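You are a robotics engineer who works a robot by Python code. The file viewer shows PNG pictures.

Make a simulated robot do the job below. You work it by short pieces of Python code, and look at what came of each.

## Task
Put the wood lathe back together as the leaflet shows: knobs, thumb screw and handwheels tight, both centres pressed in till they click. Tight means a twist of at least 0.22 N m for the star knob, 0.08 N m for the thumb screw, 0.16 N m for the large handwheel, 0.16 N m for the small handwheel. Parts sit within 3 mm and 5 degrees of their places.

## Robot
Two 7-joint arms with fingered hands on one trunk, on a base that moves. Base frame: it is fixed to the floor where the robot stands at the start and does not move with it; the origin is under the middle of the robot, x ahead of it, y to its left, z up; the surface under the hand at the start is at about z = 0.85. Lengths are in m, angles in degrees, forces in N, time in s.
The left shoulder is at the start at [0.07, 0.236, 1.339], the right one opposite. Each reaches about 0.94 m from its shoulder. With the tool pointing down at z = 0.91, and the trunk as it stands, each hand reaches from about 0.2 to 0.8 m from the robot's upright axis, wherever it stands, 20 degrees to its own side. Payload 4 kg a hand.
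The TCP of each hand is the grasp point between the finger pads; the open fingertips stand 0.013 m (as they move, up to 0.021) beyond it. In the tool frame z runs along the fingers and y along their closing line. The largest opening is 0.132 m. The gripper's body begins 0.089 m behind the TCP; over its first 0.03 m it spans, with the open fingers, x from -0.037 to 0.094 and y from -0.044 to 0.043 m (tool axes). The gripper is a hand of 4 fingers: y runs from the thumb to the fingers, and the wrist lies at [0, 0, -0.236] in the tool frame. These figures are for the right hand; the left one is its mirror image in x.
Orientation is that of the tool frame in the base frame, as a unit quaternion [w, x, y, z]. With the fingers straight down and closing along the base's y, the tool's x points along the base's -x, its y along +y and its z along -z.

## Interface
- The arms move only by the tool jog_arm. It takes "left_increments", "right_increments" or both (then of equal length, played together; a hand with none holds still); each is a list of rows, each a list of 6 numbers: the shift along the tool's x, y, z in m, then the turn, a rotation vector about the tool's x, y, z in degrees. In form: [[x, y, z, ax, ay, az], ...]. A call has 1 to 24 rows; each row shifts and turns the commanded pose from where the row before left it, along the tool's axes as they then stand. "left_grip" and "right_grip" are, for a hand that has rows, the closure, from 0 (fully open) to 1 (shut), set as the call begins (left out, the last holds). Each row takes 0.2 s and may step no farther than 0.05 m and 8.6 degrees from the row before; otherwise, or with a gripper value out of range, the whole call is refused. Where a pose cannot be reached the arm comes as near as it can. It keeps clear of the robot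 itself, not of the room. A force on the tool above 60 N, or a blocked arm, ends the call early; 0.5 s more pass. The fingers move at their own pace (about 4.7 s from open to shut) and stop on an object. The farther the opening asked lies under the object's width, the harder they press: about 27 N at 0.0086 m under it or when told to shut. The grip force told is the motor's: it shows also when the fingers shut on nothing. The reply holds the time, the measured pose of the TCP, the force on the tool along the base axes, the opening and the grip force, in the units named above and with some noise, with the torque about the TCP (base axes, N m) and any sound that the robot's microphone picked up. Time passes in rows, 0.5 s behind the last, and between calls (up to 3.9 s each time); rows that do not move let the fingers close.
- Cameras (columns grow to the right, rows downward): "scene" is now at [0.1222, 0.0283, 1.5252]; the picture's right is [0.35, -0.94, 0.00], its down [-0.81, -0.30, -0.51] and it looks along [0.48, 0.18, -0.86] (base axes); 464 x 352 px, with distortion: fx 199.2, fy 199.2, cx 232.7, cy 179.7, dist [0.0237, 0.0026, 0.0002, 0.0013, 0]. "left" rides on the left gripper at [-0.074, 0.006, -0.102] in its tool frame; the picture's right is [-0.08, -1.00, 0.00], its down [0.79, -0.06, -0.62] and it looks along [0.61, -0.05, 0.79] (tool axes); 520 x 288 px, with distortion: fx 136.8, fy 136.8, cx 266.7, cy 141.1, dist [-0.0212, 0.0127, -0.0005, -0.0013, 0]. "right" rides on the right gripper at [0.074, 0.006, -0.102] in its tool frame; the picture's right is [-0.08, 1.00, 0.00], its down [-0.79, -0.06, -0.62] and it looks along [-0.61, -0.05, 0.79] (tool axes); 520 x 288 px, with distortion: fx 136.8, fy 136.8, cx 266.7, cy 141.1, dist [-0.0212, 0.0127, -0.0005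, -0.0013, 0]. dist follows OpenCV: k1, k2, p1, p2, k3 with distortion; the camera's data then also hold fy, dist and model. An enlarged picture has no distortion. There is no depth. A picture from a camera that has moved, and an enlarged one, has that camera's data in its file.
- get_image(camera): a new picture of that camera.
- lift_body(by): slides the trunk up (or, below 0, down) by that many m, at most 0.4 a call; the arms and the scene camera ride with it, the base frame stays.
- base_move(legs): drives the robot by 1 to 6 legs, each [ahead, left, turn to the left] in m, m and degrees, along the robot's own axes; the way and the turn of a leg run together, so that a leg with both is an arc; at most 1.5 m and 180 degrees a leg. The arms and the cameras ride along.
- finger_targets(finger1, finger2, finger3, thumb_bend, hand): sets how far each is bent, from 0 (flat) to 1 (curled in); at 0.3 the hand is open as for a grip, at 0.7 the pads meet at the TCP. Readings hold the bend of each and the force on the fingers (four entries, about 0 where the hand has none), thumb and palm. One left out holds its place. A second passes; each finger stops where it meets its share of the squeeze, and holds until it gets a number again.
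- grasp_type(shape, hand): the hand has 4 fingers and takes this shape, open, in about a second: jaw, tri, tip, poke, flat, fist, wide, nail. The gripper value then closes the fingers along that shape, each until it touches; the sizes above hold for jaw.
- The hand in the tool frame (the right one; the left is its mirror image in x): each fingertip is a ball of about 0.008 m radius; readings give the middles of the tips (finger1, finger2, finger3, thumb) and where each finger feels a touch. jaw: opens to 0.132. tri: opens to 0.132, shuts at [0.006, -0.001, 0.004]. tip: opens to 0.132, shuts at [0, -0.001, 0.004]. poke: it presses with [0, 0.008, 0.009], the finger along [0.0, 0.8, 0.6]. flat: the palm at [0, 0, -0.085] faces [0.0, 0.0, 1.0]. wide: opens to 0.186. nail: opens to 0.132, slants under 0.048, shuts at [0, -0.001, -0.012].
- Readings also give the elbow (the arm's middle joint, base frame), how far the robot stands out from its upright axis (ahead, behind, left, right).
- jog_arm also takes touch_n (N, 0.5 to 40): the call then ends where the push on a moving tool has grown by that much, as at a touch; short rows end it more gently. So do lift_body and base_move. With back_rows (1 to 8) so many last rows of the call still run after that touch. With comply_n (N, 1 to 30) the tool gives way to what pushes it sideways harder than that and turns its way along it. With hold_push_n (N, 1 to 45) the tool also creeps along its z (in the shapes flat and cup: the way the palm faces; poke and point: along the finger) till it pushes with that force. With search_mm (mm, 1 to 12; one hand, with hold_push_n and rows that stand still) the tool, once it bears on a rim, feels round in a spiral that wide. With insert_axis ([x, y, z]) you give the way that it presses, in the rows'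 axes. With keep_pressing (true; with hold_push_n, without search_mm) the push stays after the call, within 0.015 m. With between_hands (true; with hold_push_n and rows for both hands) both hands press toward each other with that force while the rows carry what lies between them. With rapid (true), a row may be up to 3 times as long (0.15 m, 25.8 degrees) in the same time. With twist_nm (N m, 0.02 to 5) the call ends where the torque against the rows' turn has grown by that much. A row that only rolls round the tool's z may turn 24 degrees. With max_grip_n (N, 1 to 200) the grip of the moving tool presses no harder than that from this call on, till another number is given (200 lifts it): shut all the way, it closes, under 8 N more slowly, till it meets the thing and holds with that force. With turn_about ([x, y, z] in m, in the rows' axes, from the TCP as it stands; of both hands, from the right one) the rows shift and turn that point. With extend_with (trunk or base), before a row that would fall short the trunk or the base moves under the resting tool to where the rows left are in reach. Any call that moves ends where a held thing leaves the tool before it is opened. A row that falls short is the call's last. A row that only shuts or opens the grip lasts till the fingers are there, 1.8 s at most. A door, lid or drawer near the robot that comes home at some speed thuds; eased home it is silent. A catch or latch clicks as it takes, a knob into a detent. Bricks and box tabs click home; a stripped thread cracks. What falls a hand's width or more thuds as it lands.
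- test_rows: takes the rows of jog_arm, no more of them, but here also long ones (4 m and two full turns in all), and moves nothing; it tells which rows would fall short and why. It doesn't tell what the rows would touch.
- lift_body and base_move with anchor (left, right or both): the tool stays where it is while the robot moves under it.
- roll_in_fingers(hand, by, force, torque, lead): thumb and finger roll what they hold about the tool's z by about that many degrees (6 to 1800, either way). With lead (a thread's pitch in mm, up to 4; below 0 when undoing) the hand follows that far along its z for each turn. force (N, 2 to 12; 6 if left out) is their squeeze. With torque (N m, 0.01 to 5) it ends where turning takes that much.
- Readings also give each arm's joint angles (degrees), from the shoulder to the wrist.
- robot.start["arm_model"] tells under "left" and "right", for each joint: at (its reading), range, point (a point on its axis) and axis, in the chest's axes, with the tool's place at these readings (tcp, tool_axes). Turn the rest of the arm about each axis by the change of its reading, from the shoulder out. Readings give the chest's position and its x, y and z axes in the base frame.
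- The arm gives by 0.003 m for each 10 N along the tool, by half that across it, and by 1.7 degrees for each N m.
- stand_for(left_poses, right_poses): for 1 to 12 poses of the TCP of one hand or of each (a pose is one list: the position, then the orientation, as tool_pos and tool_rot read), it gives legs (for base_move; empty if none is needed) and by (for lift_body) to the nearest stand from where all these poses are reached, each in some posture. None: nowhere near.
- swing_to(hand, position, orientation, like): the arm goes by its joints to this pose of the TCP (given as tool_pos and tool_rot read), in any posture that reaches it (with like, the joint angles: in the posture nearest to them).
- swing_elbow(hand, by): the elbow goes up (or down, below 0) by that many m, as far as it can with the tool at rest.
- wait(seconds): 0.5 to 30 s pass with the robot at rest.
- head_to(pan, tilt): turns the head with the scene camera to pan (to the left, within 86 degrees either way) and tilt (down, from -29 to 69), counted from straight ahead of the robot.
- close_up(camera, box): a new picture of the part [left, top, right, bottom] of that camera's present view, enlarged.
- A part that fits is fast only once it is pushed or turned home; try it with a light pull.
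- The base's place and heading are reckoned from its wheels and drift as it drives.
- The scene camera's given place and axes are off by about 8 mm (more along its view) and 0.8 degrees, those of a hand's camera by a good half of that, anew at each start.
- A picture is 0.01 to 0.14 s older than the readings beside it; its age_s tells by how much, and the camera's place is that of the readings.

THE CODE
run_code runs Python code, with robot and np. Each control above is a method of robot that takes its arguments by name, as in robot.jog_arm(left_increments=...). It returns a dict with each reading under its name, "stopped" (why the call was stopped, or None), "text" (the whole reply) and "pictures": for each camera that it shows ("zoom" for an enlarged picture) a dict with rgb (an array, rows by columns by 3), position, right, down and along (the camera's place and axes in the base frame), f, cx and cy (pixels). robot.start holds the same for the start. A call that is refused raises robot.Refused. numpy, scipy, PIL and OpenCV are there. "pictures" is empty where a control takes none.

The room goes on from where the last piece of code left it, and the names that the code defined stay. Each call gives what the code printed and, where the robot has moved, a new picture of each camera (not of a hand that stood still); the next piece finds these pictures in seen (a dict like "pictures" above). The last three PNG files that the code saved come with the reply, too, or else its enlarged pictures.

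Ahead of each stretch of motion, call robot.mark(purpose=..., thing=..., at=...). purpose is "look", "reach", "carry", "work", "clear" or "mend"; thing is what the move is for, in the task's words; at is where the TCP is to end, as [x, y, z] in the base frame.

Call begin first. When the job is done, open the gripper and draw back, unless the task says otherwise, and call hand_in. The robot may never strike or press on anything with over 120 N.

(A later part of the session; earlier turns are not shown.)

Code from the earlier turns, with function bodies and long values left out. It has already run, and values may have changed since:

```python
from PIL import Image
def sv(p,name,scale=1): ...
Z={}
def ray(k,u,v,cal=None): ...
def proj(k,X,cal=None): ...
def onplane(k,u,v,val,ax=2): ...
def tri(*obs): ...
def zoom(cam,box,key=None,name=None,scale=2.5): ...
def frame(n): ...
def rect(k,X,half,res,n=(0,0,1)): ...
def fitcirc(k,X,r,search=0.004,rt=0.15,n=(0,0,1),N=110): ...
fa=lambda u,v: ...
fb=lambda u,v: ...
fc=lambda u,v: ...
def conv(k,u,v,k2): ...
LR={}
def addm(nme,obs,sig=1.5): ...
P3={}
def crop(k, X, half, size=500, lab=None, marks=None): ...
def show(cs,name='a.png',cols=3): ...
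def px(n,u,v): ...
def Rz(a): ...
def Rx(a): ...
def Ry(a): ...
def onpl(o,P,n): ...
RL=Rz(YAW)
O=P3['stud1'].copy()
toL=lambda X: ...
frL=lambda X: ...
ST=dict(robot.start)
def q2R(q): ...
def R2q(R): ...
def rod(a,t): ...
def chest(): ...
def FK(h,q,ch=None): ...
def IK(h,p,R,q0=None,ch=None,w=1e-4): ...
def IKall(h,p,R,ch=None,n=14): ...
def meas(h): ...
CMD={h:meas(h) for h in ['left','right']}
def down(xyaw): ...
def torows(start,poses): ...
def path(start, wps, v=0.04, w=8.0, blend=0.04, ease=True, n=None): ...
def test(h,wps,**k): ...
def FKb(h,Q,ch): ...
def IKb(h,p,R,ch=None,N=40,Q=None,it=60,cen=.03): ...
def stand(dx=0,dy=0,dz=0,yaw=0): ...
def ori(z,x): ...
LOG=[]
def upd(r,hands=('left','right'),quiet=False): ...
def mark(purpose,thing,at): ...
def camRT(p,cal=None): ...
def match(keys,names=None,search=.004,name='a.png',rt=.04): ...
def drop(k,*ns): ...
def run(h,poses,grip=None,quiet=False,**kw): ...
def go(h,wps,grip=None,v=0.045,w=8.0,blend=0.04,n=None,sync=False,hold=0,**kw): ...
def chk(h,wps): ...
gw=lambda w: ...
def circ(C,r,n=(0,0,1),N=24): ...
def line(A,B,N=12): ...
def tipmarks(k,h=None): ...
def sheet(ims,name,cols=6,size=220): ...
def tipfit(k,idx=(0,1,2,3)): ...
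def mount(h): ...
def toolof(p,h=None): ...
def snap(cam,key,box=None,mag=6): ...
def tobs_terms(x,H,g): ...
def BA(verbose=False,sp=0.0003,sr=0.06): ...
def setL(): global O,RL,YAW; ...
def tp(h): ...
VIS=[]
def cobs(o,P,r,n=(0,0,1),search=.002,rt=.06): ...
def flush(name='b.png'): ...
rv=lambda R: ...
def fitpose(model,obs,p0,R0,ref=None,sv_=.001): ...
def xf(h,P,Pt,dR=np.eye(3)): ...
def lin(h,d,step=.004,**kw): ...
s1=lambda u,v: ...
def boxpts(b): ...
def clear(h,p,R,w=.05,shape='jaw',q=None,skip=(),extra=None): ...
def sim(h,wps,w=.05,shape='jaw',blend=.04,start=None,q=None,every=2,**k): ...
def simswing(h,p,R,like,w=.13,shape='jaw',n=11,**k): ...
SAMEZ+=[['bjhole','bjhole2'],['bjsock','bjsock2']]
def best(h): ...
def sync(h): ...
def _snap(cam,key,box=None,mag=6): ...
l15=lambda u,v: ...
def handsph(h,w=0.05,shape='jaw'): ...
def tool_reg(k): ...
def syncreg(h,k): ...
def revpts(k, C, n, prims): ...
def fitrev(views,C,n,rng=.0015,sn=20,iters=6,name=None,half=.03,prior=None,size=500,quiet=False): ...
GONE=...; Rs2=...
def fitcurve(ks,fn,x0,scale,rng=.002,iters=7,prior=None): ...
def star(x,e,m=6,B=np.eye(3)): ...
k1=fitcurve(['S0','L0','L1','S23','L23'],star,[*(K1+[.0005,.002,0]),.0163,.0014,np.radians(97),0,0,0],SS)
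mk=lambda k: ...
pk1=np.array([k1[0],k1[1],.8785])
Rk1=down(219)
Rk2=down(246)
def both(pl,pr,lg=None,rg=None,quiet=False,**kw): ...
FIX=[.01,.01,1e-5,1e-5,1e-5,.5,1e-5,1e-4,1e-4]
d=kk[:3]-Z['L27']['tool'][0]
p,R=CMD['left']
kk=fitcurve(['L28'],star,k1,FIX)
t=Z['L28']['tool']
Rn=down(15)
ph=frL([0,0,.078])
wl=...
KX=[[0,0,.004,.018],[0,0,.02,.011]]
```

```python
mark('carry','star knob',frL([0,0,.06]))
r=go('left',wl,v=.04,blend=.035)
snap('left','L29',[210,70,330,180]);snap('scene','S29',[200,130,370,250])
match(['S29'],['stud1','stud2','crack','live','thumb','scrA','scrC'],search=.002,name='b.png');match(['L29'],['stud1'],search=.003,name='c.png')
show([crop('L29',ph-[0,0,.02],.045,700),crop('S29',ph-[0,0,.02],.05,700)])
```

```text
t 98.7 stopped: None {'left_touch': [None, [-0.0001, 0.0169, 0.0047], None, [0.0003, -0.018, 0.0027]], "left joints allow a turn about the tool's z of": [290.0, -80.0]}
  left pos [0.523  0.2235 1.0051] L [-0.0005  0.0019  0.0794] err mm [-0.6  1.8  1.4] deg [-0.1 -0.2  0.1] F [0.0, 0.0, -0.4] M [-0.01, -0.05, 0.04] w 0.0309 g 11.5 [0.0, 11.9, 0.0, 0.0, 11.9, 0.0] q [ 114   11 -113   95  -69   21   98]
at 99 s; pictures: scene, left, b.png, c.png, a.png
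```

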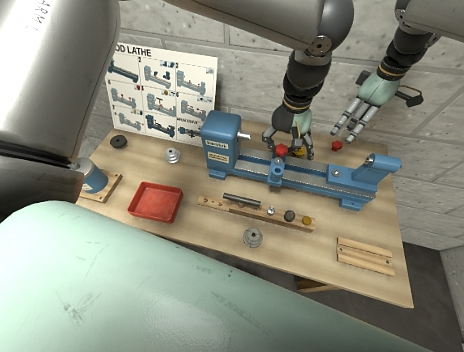

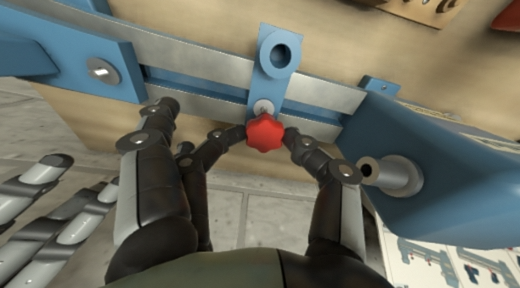

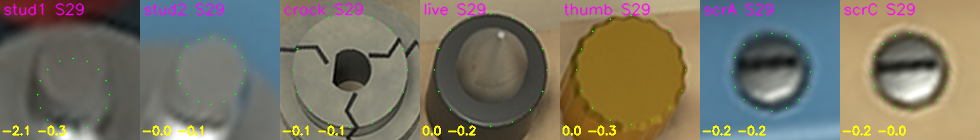

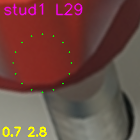

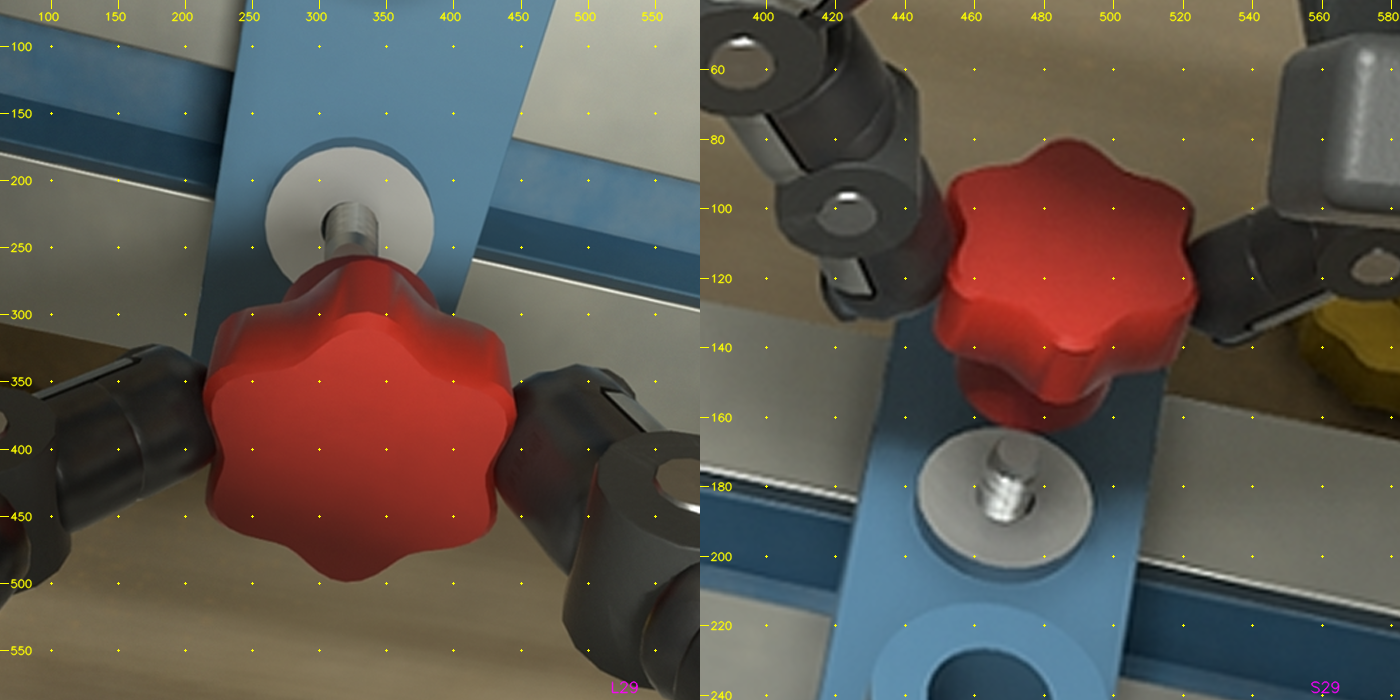

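```python
drop('S29','stud1');drop('L29','stud1')
snap('left','L29',[80,30,400,195])
P3['ws1']=frL([0,0,.0222]);LR['ws1']=.013;P3['ws2']=frL([0,-.173,.0222]);LR['ws2']=.013;P3['sock']=frL([-.0615,-.0005,.058]);LR['sock']=.016;SAMEZ.append(['ws1','ws2'])
match(['L29'],['ws1','ws2','sock','stud2','nose'],search=.003,name='c.png');match(['S29','S27'],['ws1','ws2','sock'],search=.002,name='b.png');match(['L20'],['sock'],search=.002,name='d.png')
BA(['ws1','ws2','sock','stud1']);setL()
t=tool_reg('L29');k0=k1.copy();k0[:3]=t[0]+t[1]@[.0004,-.0002,-.0019];k0[5]=np.radians(15)
kk=fitcurve(['L29','S29'],star,k0,[.01,.01,.01,1e-5,1e-5,.5,1e-5,.1,.1]);print(toL(k0[:3]),toL(kk[:3]),np.degrees(kk[7:]),rv(t[1]@Rn.T))
Bt=t[0]+t[1]@[.0004,-.0002,.028]
HP=[('c',0,.0105,1)]
show([crop(k,ph-[0,0,.02],.035,600,marks=[star(kk,0),circ(Bt,.0105)]) for k in ['L29','S29']]);print(toL(Bt))
```

```text
scene [5.5 2.2 2.3] [ 0.31 -0.4   0.08] +- [0.4 0.6 0.4] [0.05 0.04 0.04]
left [ 2.6 -0.8  0.7] [-0.13 -0.21  0.34] +- [0.2 0.3 0.3] [0.05 0.04 0.04]
right [2.2 1.3 1.4] [ 0.15  0.04 -0.17] +- [0.2 0.2 0.3] [0.06 0.05 0.04]
ET {0: array([ 0.73,  2.27, -0.05])}
stud1 [0.5237 0.2218 0.9596] L [0.0001 0.0001 0.0339] [0.2 0.2 0.4] {'L20': 0.4, 'S20': 0.2, 'S23': 0.2, 'S25': 0.1, 'S27': 0.2}
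ws1 [0.5245 0.2215 0.9475] L [ 0.0008 -0.0002  0.0218] [0.3 0.2 0.5] {'L29': 0.1, 'S29': 0.2, 'S27': 0.1}
ws2 [0.5395 0.0493 0.9475] L [-0.0001 -0.1732  0.0218] [0.3 0.3 0.5] {'L29': 0.1, 'S29': 0.1, 'S27': 0.2}
sock [0.4623 0.2153 0.9835] L [-0.0617 -0.0007  0.0578] [0.2 0.2 0.4] {'L29': 0.2, 'S29': 0.1, 'S27': 0.1, 'L20': 0.2}
cost 137 500 {'R25': (0.58, 0.044), 'S25': (0.06, 0.011), 'S27': (0.06, 0.007), 'L29': (0.3, 0.04), 'S29': (0.06, 0.012)}
YAW 5.313464709367209 [0.5237 0.2218 0.9257]
rms 0.24 [93, 82]
[0.0008 0.0014 0.0813] [0.0009 0.0014 0.0814] [0.3463 0.1733] [-0.0002 -0.2085 -0.1234]
[0.0009 0.0014 0.0514]
at 99 s; pictures: b.png, d.png, a.png
```

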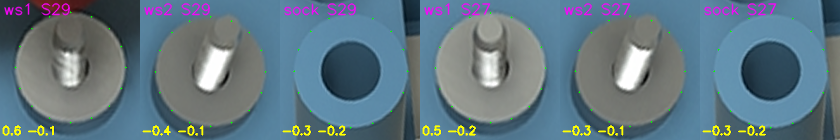

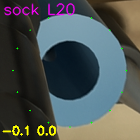

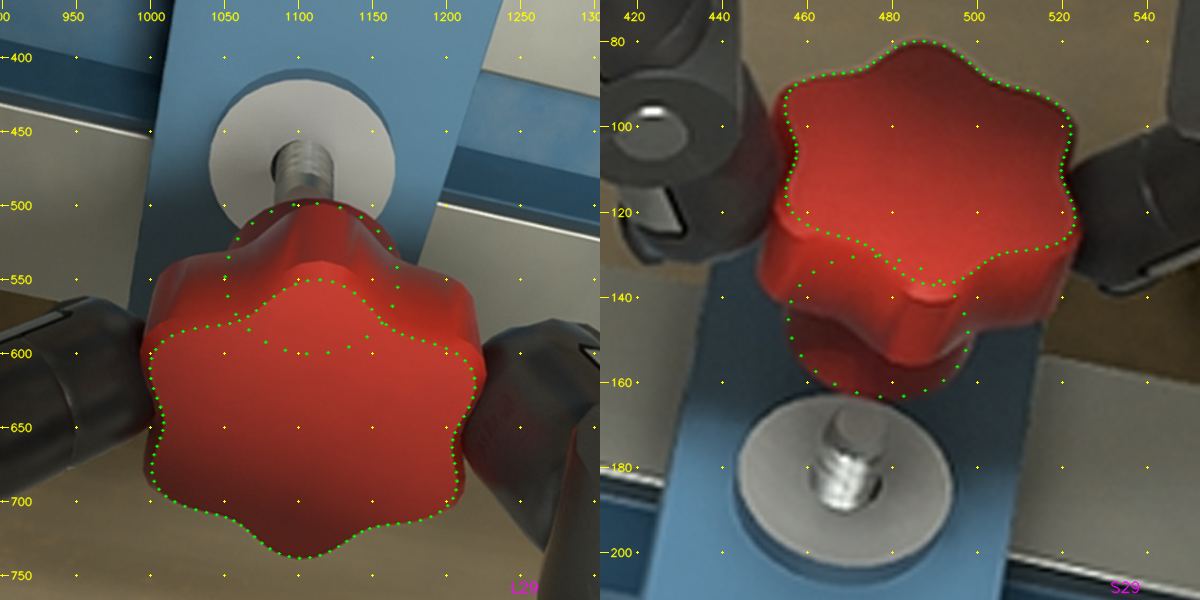

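```python
p1,R1=xf('left',Bt,P3['stud1']+[0,0,.009])
r=run('left',[(p1-[0,0,z],R1) for z in (0,.004,.007,.0085,.010,.0115,.013,.0145,.016,.0175,.019)],touch_n=3)
def knobpose(h,key,stud,show_=True,phi=None,sk=None):
    snap(h,key,[220,85,320,180]);t=Z[key]['tool'];k0=k1.copy();k0[:3]=t[0]+t[1]@[0,0,-.002];bestf=None
    uv=proj('S29',stud+[0,0,.02])/6+[200,130];snap('scene','s'+key,[uv[0]-36,uv[1]-30,uv[0]+36,uv[1]+22])
    show([crop(k,k0[:3]-[0,0,.012],.035,500) for k in [key,'s'+key]]);print('tool L',toL(t[0]))
knobpose('left','L30',P3['stud1'])
```

```text
t 101.7 stopped: stopped in row 11 (left hand): the force on the tool changed by as much as was asked; the commanded pose now lies on the row's line, as far along as the tool got {'left_touch': [None, [0.0006, 0.0185, 0.0052], None, [0.0, -0.0183, 0.0037]], "left joints allow a turn about the tool's z of": [290.0, -80.0], 'stopped in row 11 (left hand)': "the force on the tool changed by as much as was asked; the commanded pose now lies on the row's line, as far along as the tool got"}
  left pos [0.5231 0.2214 0.9801] L [-0.0006 -0.0003  0.0544] err mm [0.3 1.2 4.1] deg [-0.1 -0.2  0.1] F [0.3, -0.2, 0.2] M [0.0, 0.0, 0.02] w 0.0306 g 11.8 [0.2, 12.9, 0.0, 0.0, 11.7, 0.0] q [ 111   11 -114   95  -68   18   98]
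tool L [ 0.0001 -0.0004  0.0533]
at 102 s; pictures: scene, left, a.png
```

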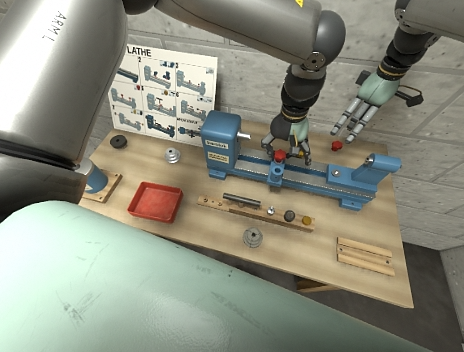

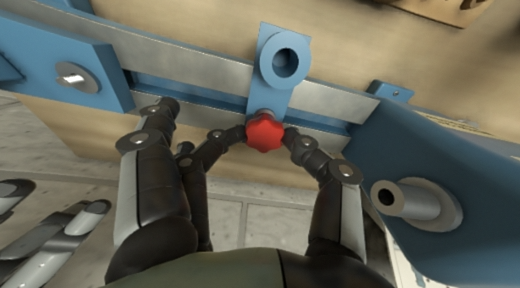

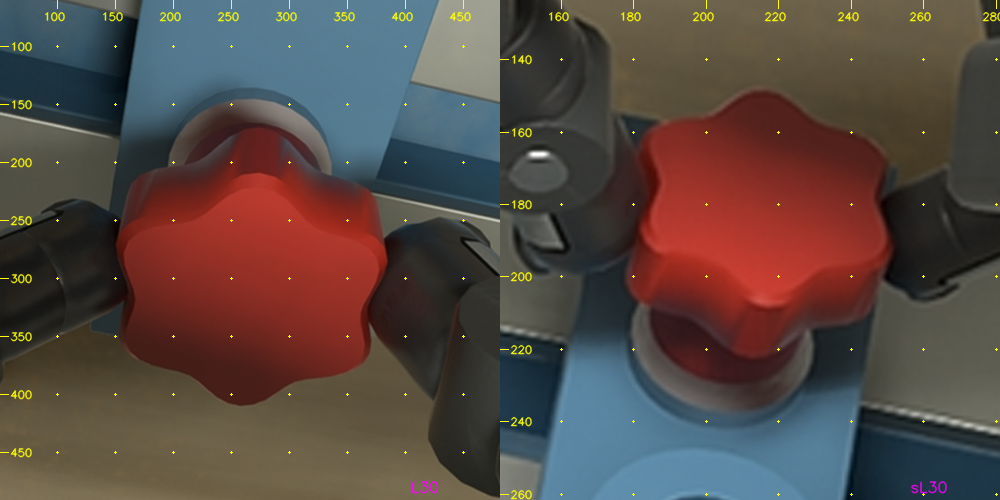

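```python
mark('work','star knob',frL([0,0,.05]))
r=upd(robot.roll_in_fingers(hand='left',by=360,torque=0.1,lead=2.0),('left',))
knobpose('left','L31',P3['stud1'])
```

```text
t 126.9 stopped: None {'left_mean force': [-0.2, -0.24, 0.26], 'right_mean force': [-0.03, 0.08, -0.03], 'fingers rolled': 360.0, 'strokes': 3}
  left pos [0.524  0.2214 0.9783] L [ 0.0003 -0.0004  0.0526] err mm [ 0.9  0.  -1.8] deg [   0.6   -0.1 -179.7] F [0.5, 0.7, 0.7] M [-0.02, 0.01, 0.01] w 0.0915 g 0.0 [0.2, 0.0, 0.1, 0.1, 0.1, 0.0] q [ 114    9 -120   95  -62   21  -79]
tool L [ 0.0019 -0.0001  0.0528]
at 127 s; pictures: scene, left, a.png
```

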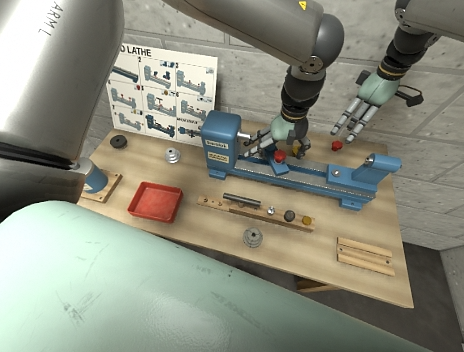

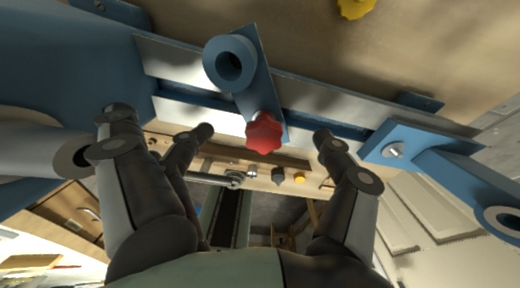

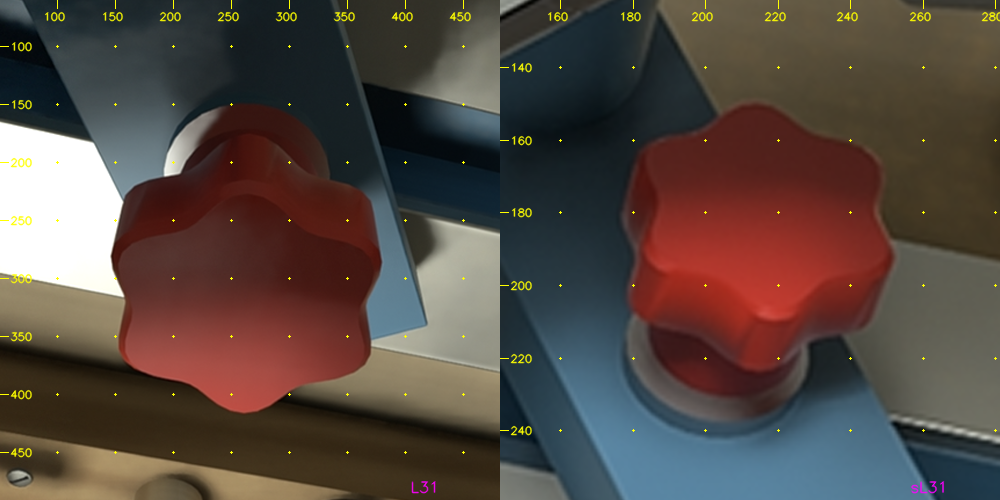

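```python
print(r['text'][-900:]);print(ST['left_fingertips'])
GONE|={'sock','ws1'}
snap('scene','S31',[140,110,405,260]);snap('left','L31',[30,0,520,240])
match(['S31'],['stud2','crack','live','thumb','scrA','scrB','scrC','ws2','pulley','quill2','yhub'],search=.002,name='b.png')
Image.fromarray(Z['S31']['rgb']).save('a.png');Image.fromarray(Z['L31']['rgb']).resize((1470,720)).save('c.png')
```

```text
1.4]
right_tool_pos: [0.7014, 0.0357, 1.0095]
right_tool_rot: [-0.001, -0.546, 0.838, 0.0]
right_wrist_force: [-0.2, -0.5, -1.2]
right_mean force: [-0.03, 0.08, -0.03]
right_moment: [0.02, 0.01, 0.02]
right_width: 0.0402
right_grip_force: 0.0
right_shape: tip
right_bend: [0.02, 0.57, 0.02, 0.58]
right_finger forces: [0.1, 0.1, 0.0, 0.0, 0.1, 0.0]
right_fingertips: [[0.0232, 0.1002, -0.0098], [-0.0002, 0.029, 0.0048], [-0.0228, 0.1022, -0.012], [-0.0002, -0.0301, 0.0039]]
right_joint angles: [108.1, 4.6, -133.5, 47.0, -70.2, 41.1, -23.6]
right_elbow: [0.4081, -0.0401, 1.3592]
trunk travel left (down, up): [-0.751, 0.189]
robot x, y, heading: [0.0042, 0.2023, 0.0]
stands out: [0.769, 0.288, 0.332, 0.325]
chest position: [0.0071, 0.2005, 1.2703]
chest axes: [[1.0, -0.0016, -0.0046], [0.0016, 1.0, 0.0002], [0.0046, -0.0003, 1.0]]
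head pan, tilt: [20.5, 59.1]
fingers rolled: 360.0
strokes: 3
[[-0.0226, 0.1019, -0.0125], [0.0, 0.0553, 0.005], [0.0235, 0.1024, -0.0117], [0.0002, -0.0559, 0.0038]]
at 127 s; pictures: b.png, a.png, c.png
```

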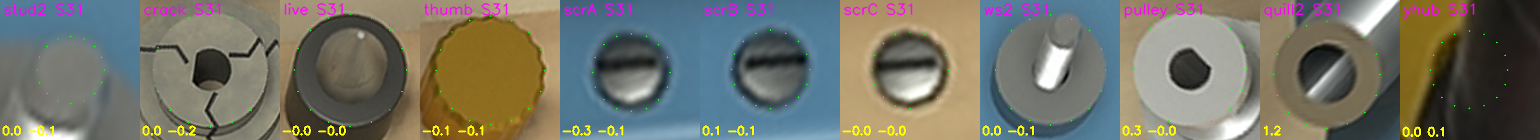

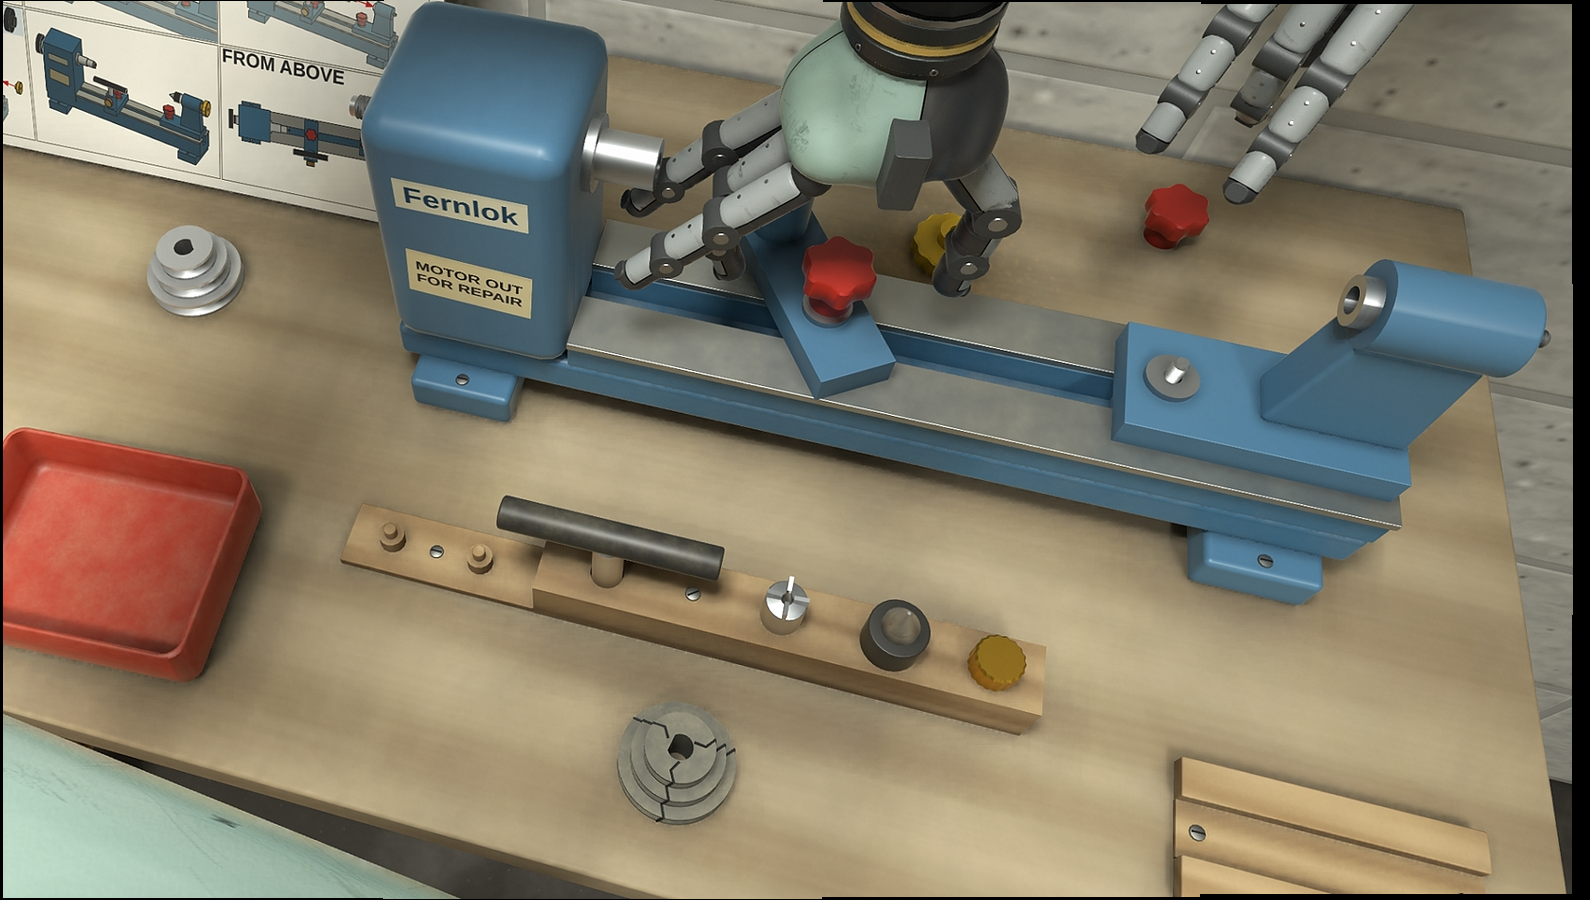

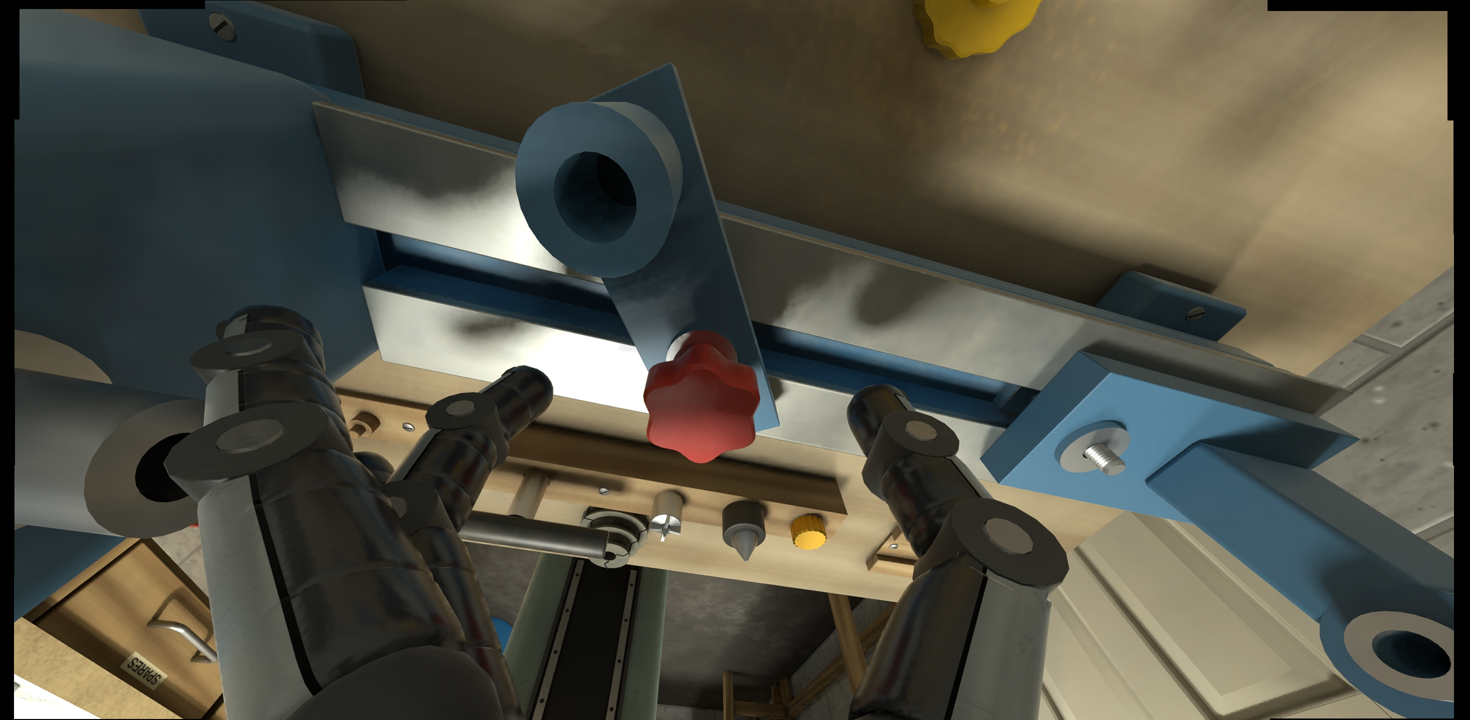

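```python
drop('S31','yhub');match(['L31'],['ws2','stud2','quill2','thumb','scrC'],search=.003,name='b.png');BA(['quill2'])
o=cobs(('L31',1191,392),P3['sock'],.016,search=.005);sk=toL(onplane(*o,P3['sock'][2]));print('socket',sk,np.degrees(np.arctan2(sk[1],sk[0])));flush('c.png')
def knobfit(ks,stud,z,phi):
    k0=k1.copy();k0[:2]=stud[:2];k0[2]=O[2]+z;k0[5]=np.radians(phi)
    kk=fitcurve(ks,star,k0,[.0002,.0002,.01,1e-5,1e-5,.5,1e-5,.003,.003]);print('knob top',toL(kk[:3]),np.degrees(kk[5]).round(1));return kk
kk=knobfit(['S31','L31'],P3['stud1'],.054,15);knobfit(['S31'],P3['stud1'],.054,15);knobfit(['sL30'],P3['stud1'],.056,15);knobfit(['sL31'],P3['stud1'],.056,15)
show([crop(k,kk[:3]-[0,0,.012],.035,500,marks=[star(kk,0)]) for k in ['L31','S31']]);print(toL(tool_reg('L31')[0]),rv(tool_reg('L31')[1]@down(195).T))
```

```text
scene [5.6 2.4 2.4] [ 0.34 -0.4   0.06] +- [0.4 0.6 0.4] [0.05 0.04 0.04]
left [ 2.7 -0.7  0.8] [-0.14 -0.21  0.32] +- [0.2 0.2 0.3] [0.04 0.04 0.04]
right [2.1 1.2 1.4] [ 0.12  0.06 -0.18] +- [0.2 0.2 0.3] [0.06 0.05 0.04]
ET {0: array([ 0.82,  2.26, -0.05])}
quill2 [0.5439 0.0065 1.0257] L [ 0.0002 -0.2163  0.1   ] [0.2 0.3 0.4] {'L12': 0.7, 'S31': 0.2, 'L31': 0.3}
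cost 158 532 {'S27': (0.06, 0.006), 'L29': (0.34, 0.033), 'S29': (0.06, 0.012), 'L31': (0.73, 0.095), 'S31': (0.06, 0.015)}
socket [0.0523 0.035  0.0578] 33.77075739742724
rms 0.32 [81, 88]
knob top [-0.0001 -0.0001  0.0556] 18.1
rms 0.31 [83]
knob top [ 0.0001 -0.      0.0554] 18.2
rms 0.25 [85]
knob top [ 0.0001 -0.0001  0.0565] 14.7
rms 0.3 [84]
knob top [ 0.0001 -0.      0.0555] 18.1
[ 0.0011 -0.0002  0.0526] [ 0.0442 -0.0377  0.4695]
at 127 s; pictures: b.png, c.png, a.png
```

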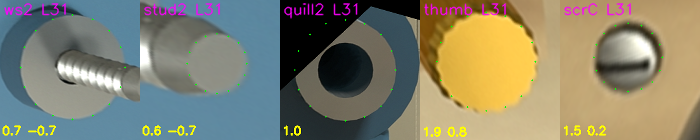

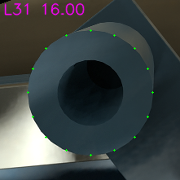

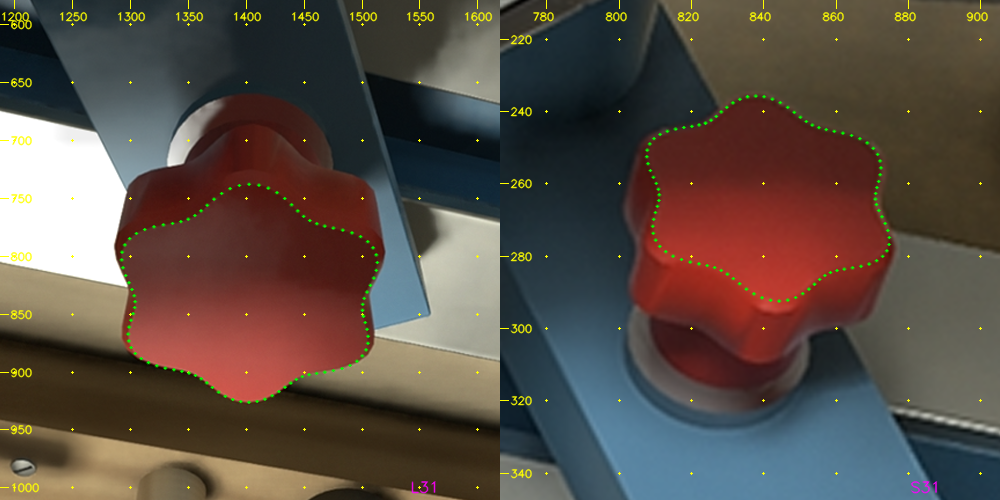

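```python
t=tool_reg('L29');show([crop(k,t[0]+[0,0,.02],.065,750) for k in ['L29','S29']])
```

```text
at 127 s; pictures: a.png
```

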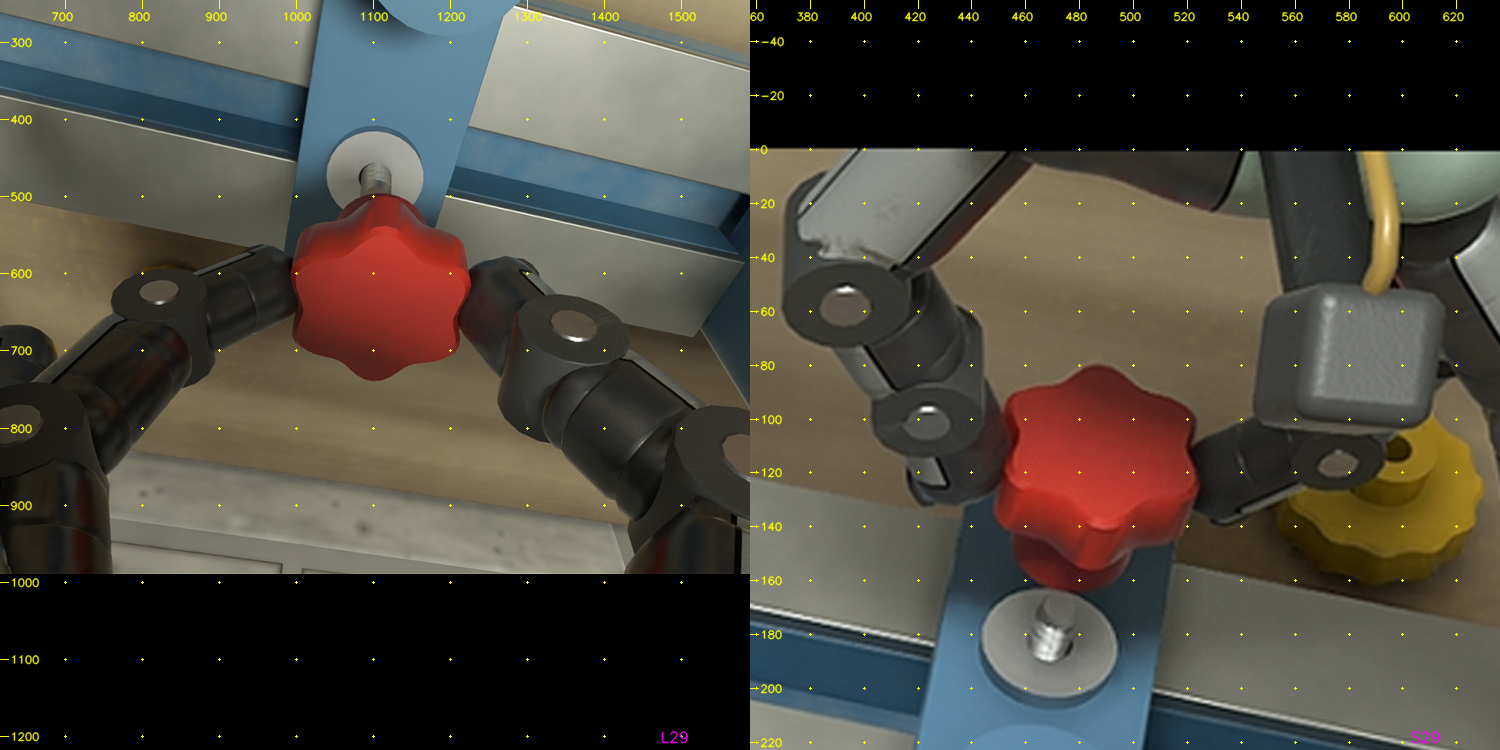

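```python
for n,uvs,x in [('f DIP',[(158,292),(1335,464)],-.0095),('f PIP',[(15,423)],-.0105),('t DIP',[(573,326),(927,422)],-.011),('t PIP',[(752,460),(845,305)],-.012)]:
    print(n,[((onpl(px('a',*uv),t[0]+t[1][:,0]*x,t[1][:,0])-t[0])@t[1]).round(4) for uv in uvs])
for n,uv,x in [('f DIP edge',(112,296),-.009),('t DIP edge',(629,336),-.0105),('t nail',(908,488),0)]: print(n,((onpl(px('a',*uv),t[0]+t[1][:,0]*x,t[1][:,0])-t[0])@t[1]).round(4))
t=tool_reg('L31')
for n,uv,x in [('f DIP',(460,408),-.0095),('f PIP',(395,505),-.0105),('t DIP',(921,430),-.011),('t PIP',(1008,536),-.012),('s DIP',(247,346),-.0325),('s PIP',(250,433),-.0335)]: print(n,((onpl(('L31',uv[0]*2,uv[1]*2),t[0]+t[1][:,0]*x,t[1][:,0])-t[0])@t[1]).round(4))
```

```text
f DIP [array([-0.0095,  0.0378, -0.0124]), array([-0.0095,  0.0375, -0.0117])]
f PIP [array([-0.0105,  0.047 , -0.0441])]
t DIP [array([-0.011 , -0.0326, -0.0173]), array([-0.011 , -0.0336, -0.017 ])]
t PIP [array([-0.012 , -0.0625, -0.0048]), array([-0.012 , -0.0515, -0.0459])]
f DIP edge [-0.009   0.0452 -0.0136]
t DIP edge [-0.0105 -0.042  -0.0186]
t nail [-0.     -0.0323  0.0143]
f DIP [-0.0095  0.0613 -0.0174]
f PIP [-0.0105  0.058  -0.0494]
t DIP [-0.011  -0.0567 -0.0176]
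t PIP [-0.012  -0.0598 -0.0514]
s DIP [-0.0325  0.0866 -0.0317]
s PIP [-0.0335  0.0646 -0.0564]
at 127 s; pictures: none, as the robot has not moved
```

```python
syncreg('left','L31');mark('mend','tool rest base (banjo)',frL([0,0,.05]))
c=frL([0,0,.0495]);hd=195.4;ps=[(frL([.0005,-.003,.0495]),down(hd+2))]
for a in [10,18,26,34]: ps.append((frL([0,-.003,.0495]),down(hd+a)))
for a in [42]: ps.append((c,down(hd+a)))
for a in [56,70,80,86,92,100]+list(np.arange(110,221,10))+[225,228]: ps.append((c,down(hd+a)))
def clean(rows):
    for w in rows:
        for j in range(5):
            if abs(w[j])<1e-7: w[j]=0.0
    return rows
_torows=torows
torows=lambda s,p:clean(_torows(s,p))
r=run('left',ps,twist_nm=0.4)
def sockang(key):
    snap('scene',key,[240,135,320,195]);sk=None
    show([crop(key,frL([-.03,0,.04]),.075,600)]);return key
sockang('S32');o=cobs('S32',frL([-.061,.008,.058]),.016,search=.012);sk=toL(onplane(*o,P3['sock'][2]));print('socket',sk,np.degrees(np.arctan2(sk[1],sk[0])));flush()
```

```text
t 133.0 stopped: None {'left_touch': [None, None, None, [-0.0098, -0.0568, -0.0023]], "left joints allow a turn about the tool's z of": [330.0, -30.0]}
  left pos [0.5227 0.2229 0.9741] L [-0.0009  0.0012  0.0484] err mm [-1.   1.1 -1.1] deg [-0.1  0.2 -0.2] F [1.2, 0.9, 0.8] M [0.02, 0.0, -0.06] w 0.0922 g 0.1 [0.0, 0.1, 0.1, 0.0, 1.0, 0.1] q [ 108   11 -111   94  -71   16  145]
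socket [-0.0622  0.0099  0.0578] 170.9696322017138
at 133 s; pictures: scene, left, a.png, b.png
```

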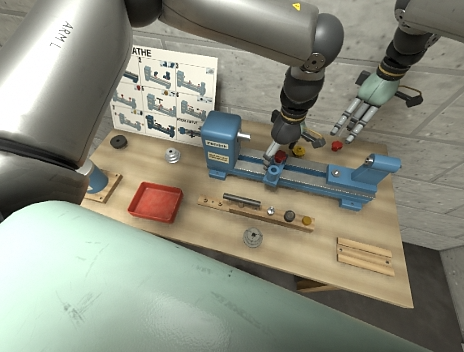

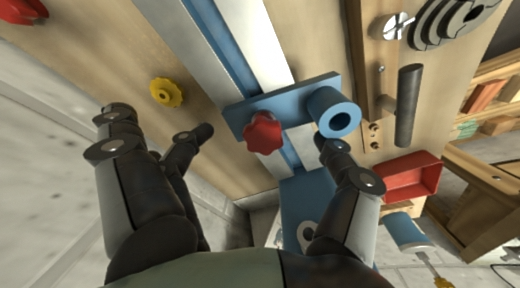

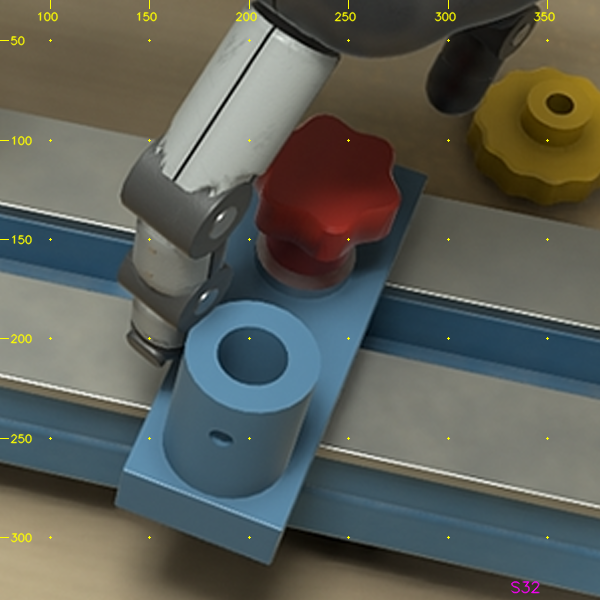

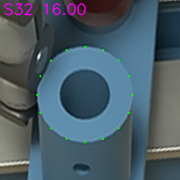

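```python
r=run('left',[(c,down(hd+228+a)) for a in (3,6,8,9)],twist_nm=.4)
sockang('S33');o=cobs('S33',frL([-.062,0,.058]),.016,search=.005);sk=toL(onplane(*o,P3['sock'][2]));print('socket',sk,np.degrees(np.arctan2(sk[1],sk[0])));VIS.clear()
snap('left','L33',[205,60,375,170]);Image.fromarray(Z['L33']['rgb']).save('b.png')
kk=fitcurve(['L33'],star,[*P3['stud1'][:2],O[2]+.0555,*k1[3:5],np.radians(18),0,0,0],FIX);print(toL(kk[:3]),np.degrees(kk[5]),(kk[:3]-Z['L33']['tool'][0])@RL)
```

```text
t 134.0 stopped: None {'left_touch': [None, None, None, [-0.0088, -0.0571, -0.0023]], "left joints allow a turn about the tool's z of": [340.0, -20.0]}
  left pos [0.5226 0.222  0.9759] L [-0.0011  0.0003  0.0502] err mm [-1.1  0.2  0.7] deg [ 0.   0.2 -0.4] F [-0.1, 0.6, 0.1] M [0.02, 0.02, -0.05] w 0.0935 g 0.0 [0.1, 0.1, 0.1, 0.0, 0.8, 0.0] q [ 107   11 -111   94  -72   16  154]
socket [-0.0629 -0.0007  0.0578] -179.36482879740143
rms 0.24 [79]
[0.0005 0.     0.0555] 18.089329928490873 [0.0014 0.0004 0.0052]
at 134 s; pictures: scene, left, a.png, b.png
```

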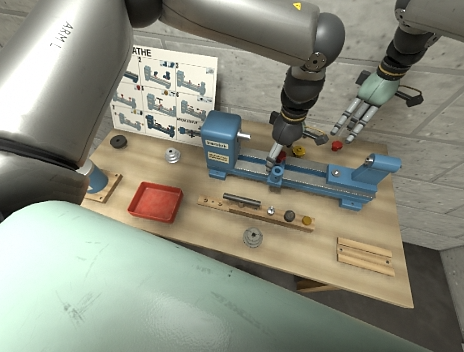

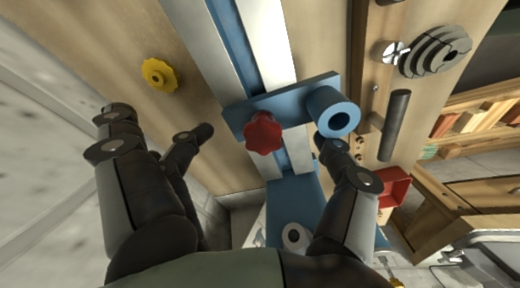

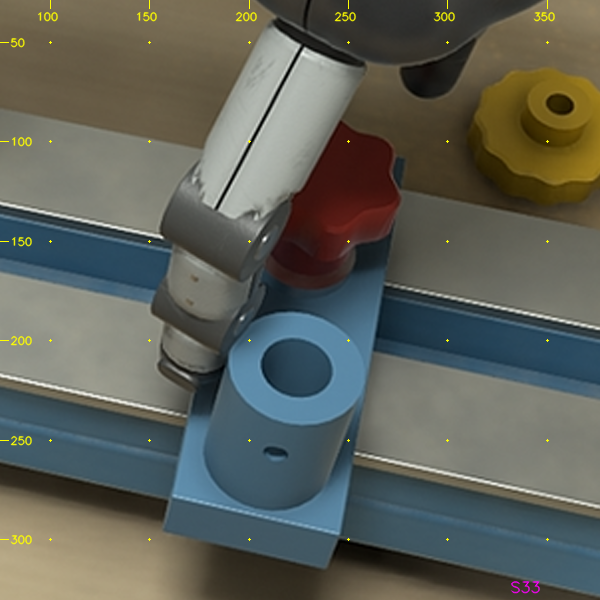

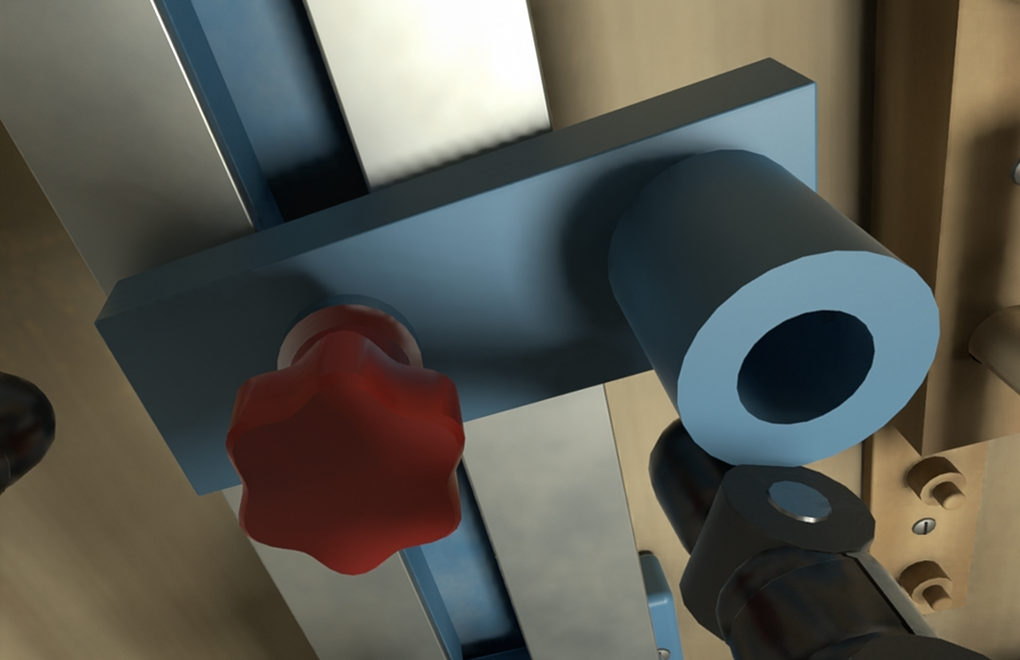

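```python
A,B=[toL(onplane('L33',*uv,O[2]+.018)) for uv in [(96,323),(816,82)]];print('edge',A,B,np.degrees(np.arctan2(A[1]-B[1],A[0]-B[0])))
def angs(total,mx=22):
    s=np.sign(total);t=abs(total);n=int(np.ceil((t-16)/mx));
    st=[8]+[(t-16)/n]*n+[8] if t>24 else [t/int(np.ceil(t/8))]*int(np.ceil(t/8))
    return s*np.cumsum(st)
def roll(h,ang,grip=None,shift=(0,0,0),mx=22,steps=None,pre=True,**kw):
    p,R=CMD[h];A=angs(ang,mx) if steps is None else np.array(steps)
    ps=[(p,R)]*(1 if pre and grip is not None else 0)+[(p,R@Rz(a)) for a in A];ps[-1]=(p+np.array(shift),ps[-1][1])
    return run(h,ps,grip,**kw)
def heading(h): R=meas(h)[1];return np.degrees(np.arctan2(R[1,0],R[0,0])).round(1)
mark('work','star knob',frL([0,0,.05]))
p=CMD['left'][0]+RL@[.0013,.0002,.0028]
r=run('left',[(CMD['left'][0],down(hd+231)),(p,down(hd+227))],quiet=True)
r=run('left',[CMD['left']]*2,grip=gw(.02),max_grip_n=7)
r=roll('left',118,twist_nm=.12);print(heading('left'))
snap('scene','S34',[240,135,320,195]);kk=knobfit(['S34'],P3['stud1'],.055,20);show([crop('S34',frL([-.03,0,.04]),.075,600,marks=[star(kk,0)])])
```

```text
edge [ 0.0407 -0.0223  0.018 ] [-0.081  -0.0217  0.018 ] -0.3180519314119847
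t 137.0 stopped: None {'left_mean force': [0.82, -0.56, 0.32], 'left_touch': [None, [-0.0002, 0.0154, 0.0053], None, [0.0007, -0.0195, 0.0031]], 'right_mean force': [-0.08, 0.05, 0.16], "left joints allow a turn about the tool's z of": [330.0, -30.0]}
  left pos [0.5246 0.2219 0.9769] L [0.0009 0.     0.0512] err mm [-0.4 -0.2 -1.1] deg [-0.2  0.   0. ] F [2.9, -1.4, -0.9] M [-0.06, -0.05, -0.01] w 0.0315 g 6.4 [0.0, 6.9, 0.0, 0.1, 3.7, 0.0] q [ 108   11 -111   94  -71   17  144]
t 138.8 stopped: None {'left_touch': [None, [0.0006, 0.0159, 0.0058], None, [0.0004, -0.0195, 0.0035]], "left joints allow a turn about the tool's z of": [210.0, -150.0]}
  left pos [0.5218 0.2215 0.9786] L [-0.0019 -0.0001  0.0529] err mm [-3.2 -0.6  0.6] deg [ 0.   0.  -0.6] F [-3.3, -2.3, 0.8] M [-0.04, 0.08, 0.07] w 0.0305 g 7.2 [0.1, 7.6, 0.0, 0.1, 3.8, 0.0] q [ 120    5 -129   97  -51   26   35]
-56.2
rms 0.23 [45]
knob top [0.0001 0.     0.0549] 20.7
at 139 s; pictures: scene, left, a.png
```

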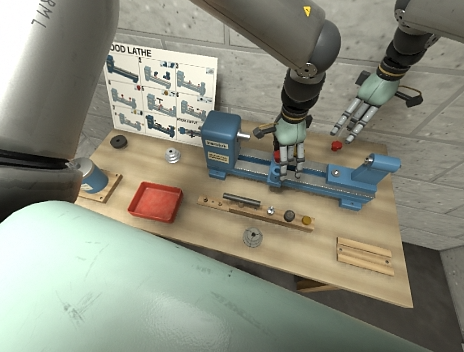

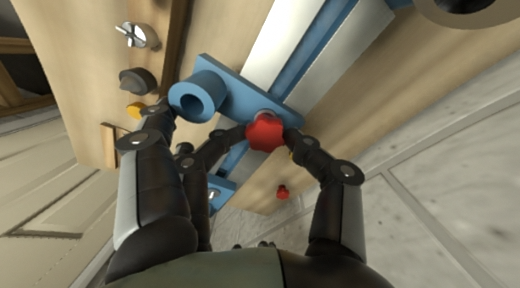

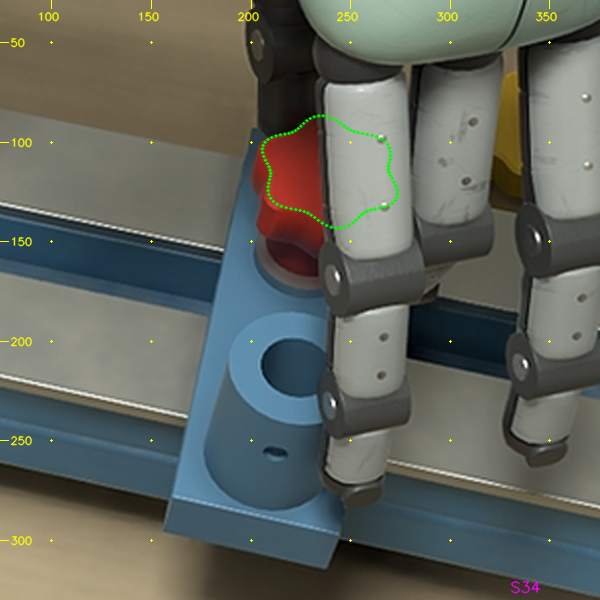

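```python
def brief(h):
    p,R=meas(h);z=R[:,2];print('  hd',heading(h),'L',toL(p),'F',(np.array(ST[h+'_wrist_force'])@R).round(1),'Mz',round(float(np.array(ST[h+'_moment'])@z),3),'w',ST[h+'_width'],ST[h+'_finger forces'],'j7',ST[h+'_joint angles'][6],'|',LOG[-1]['stopped'],[l for l in LOG[-1]['text'].split('\n') if 'sound' in l or 'heard' in l],LOG[-1].get(h+'_touch'))
for i in range(3):
    r=roll('left',-136,grip=gw(.042),shift=[0,0,-.0005],quiet=True);brief('left')
    if r['stopped']: break
    r=roll('left',136,grip=gw(.02),twist_nm=.12,quiet=True);brief('left')
    if r['stopped']: break
snap('scene','S35',[240,135,320,195]);snap('left','L35',[150,50,320,170]);kk=knobfit(['S35','L35'],P3['stud1'],.053,20.7-136*3+420);show([crop('S35',frL([-.03,0,.04]),.075,600,marks=[star(kk,0)]),crop('L35',frL([-.01,0,.04]),.05,600,marks=[star(kk,0)])])
```

```text
hd 80.5 L [0.0002 0.0009 0.0509] F [ 0.8 -0.2  0.1] Mz 0.04 w 0.0424 [0.0, 0.0, 0.0, 0.0, 0.1, 0.1] j7 161.6 | None [] None
  hd -55.7 L [0.0002 0.0003 0.0526] F [ 0.4  2.9 -0.1] Mz -0.08 w 0.031 [0.7, 7.2, 0.0, 0.0, 4.8, 0.1] j7 34.4 | None [] [[-0.0246, 0.0695, -0.0054], [-0.0008, 0.0181, 0.0048], None, [-0.0009, -0.0181, 0.0033]]
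  hd 80.3 L [0.0007 0.0007 0.052 ] F [ 0.2 -0.3 -0.3] Mz 0.0 w 0.0407 [0.0, 0.0, 0.0, 0.0, 0.0, 0.0] j7 161.4 | None [] None
  hd -55.8 L [ 0.0007 -0.0013  0.0511] F [ 0.8  1.8 -0.5] Mz -0.04 w 0.0305 [0.0, 7.0, 0.0, 0.0, 5.8, 0.1] j7 34.0 | None [] [None, [0.0002, 0.0184, 0.0054], None, [0.0004, -0.0172, 0.0029]]
  hd 80.2 L [-0.0003 -0.0002  0.049 ] F [0.2 0.1 0.2] Mz 0.04 w 0.0415 [0.0, 0.0, 0.1, 0.1, 0.1, 0.0] j7 161.1 | None [] None
  hd -55.8 L [-0.0005  0.0005  0.0497] F [0.3 2.5 0.3] Mz -0.08 w 0.0305 [0.7, 7.4, 0.0, 0.1, 4.6, 0.1] j7 34.1 | None [] [[-0.0252, 0.069, -0.0069], [-0.0001, 0.0181, 0.0046], None, [-0.0012, -0.0178, 0.004]]
rms 0.52 [28, 69]
knob top [-0.0003 -0.0006  0.0519] 36.4
at 157 s; pictures: scene, a.png
```

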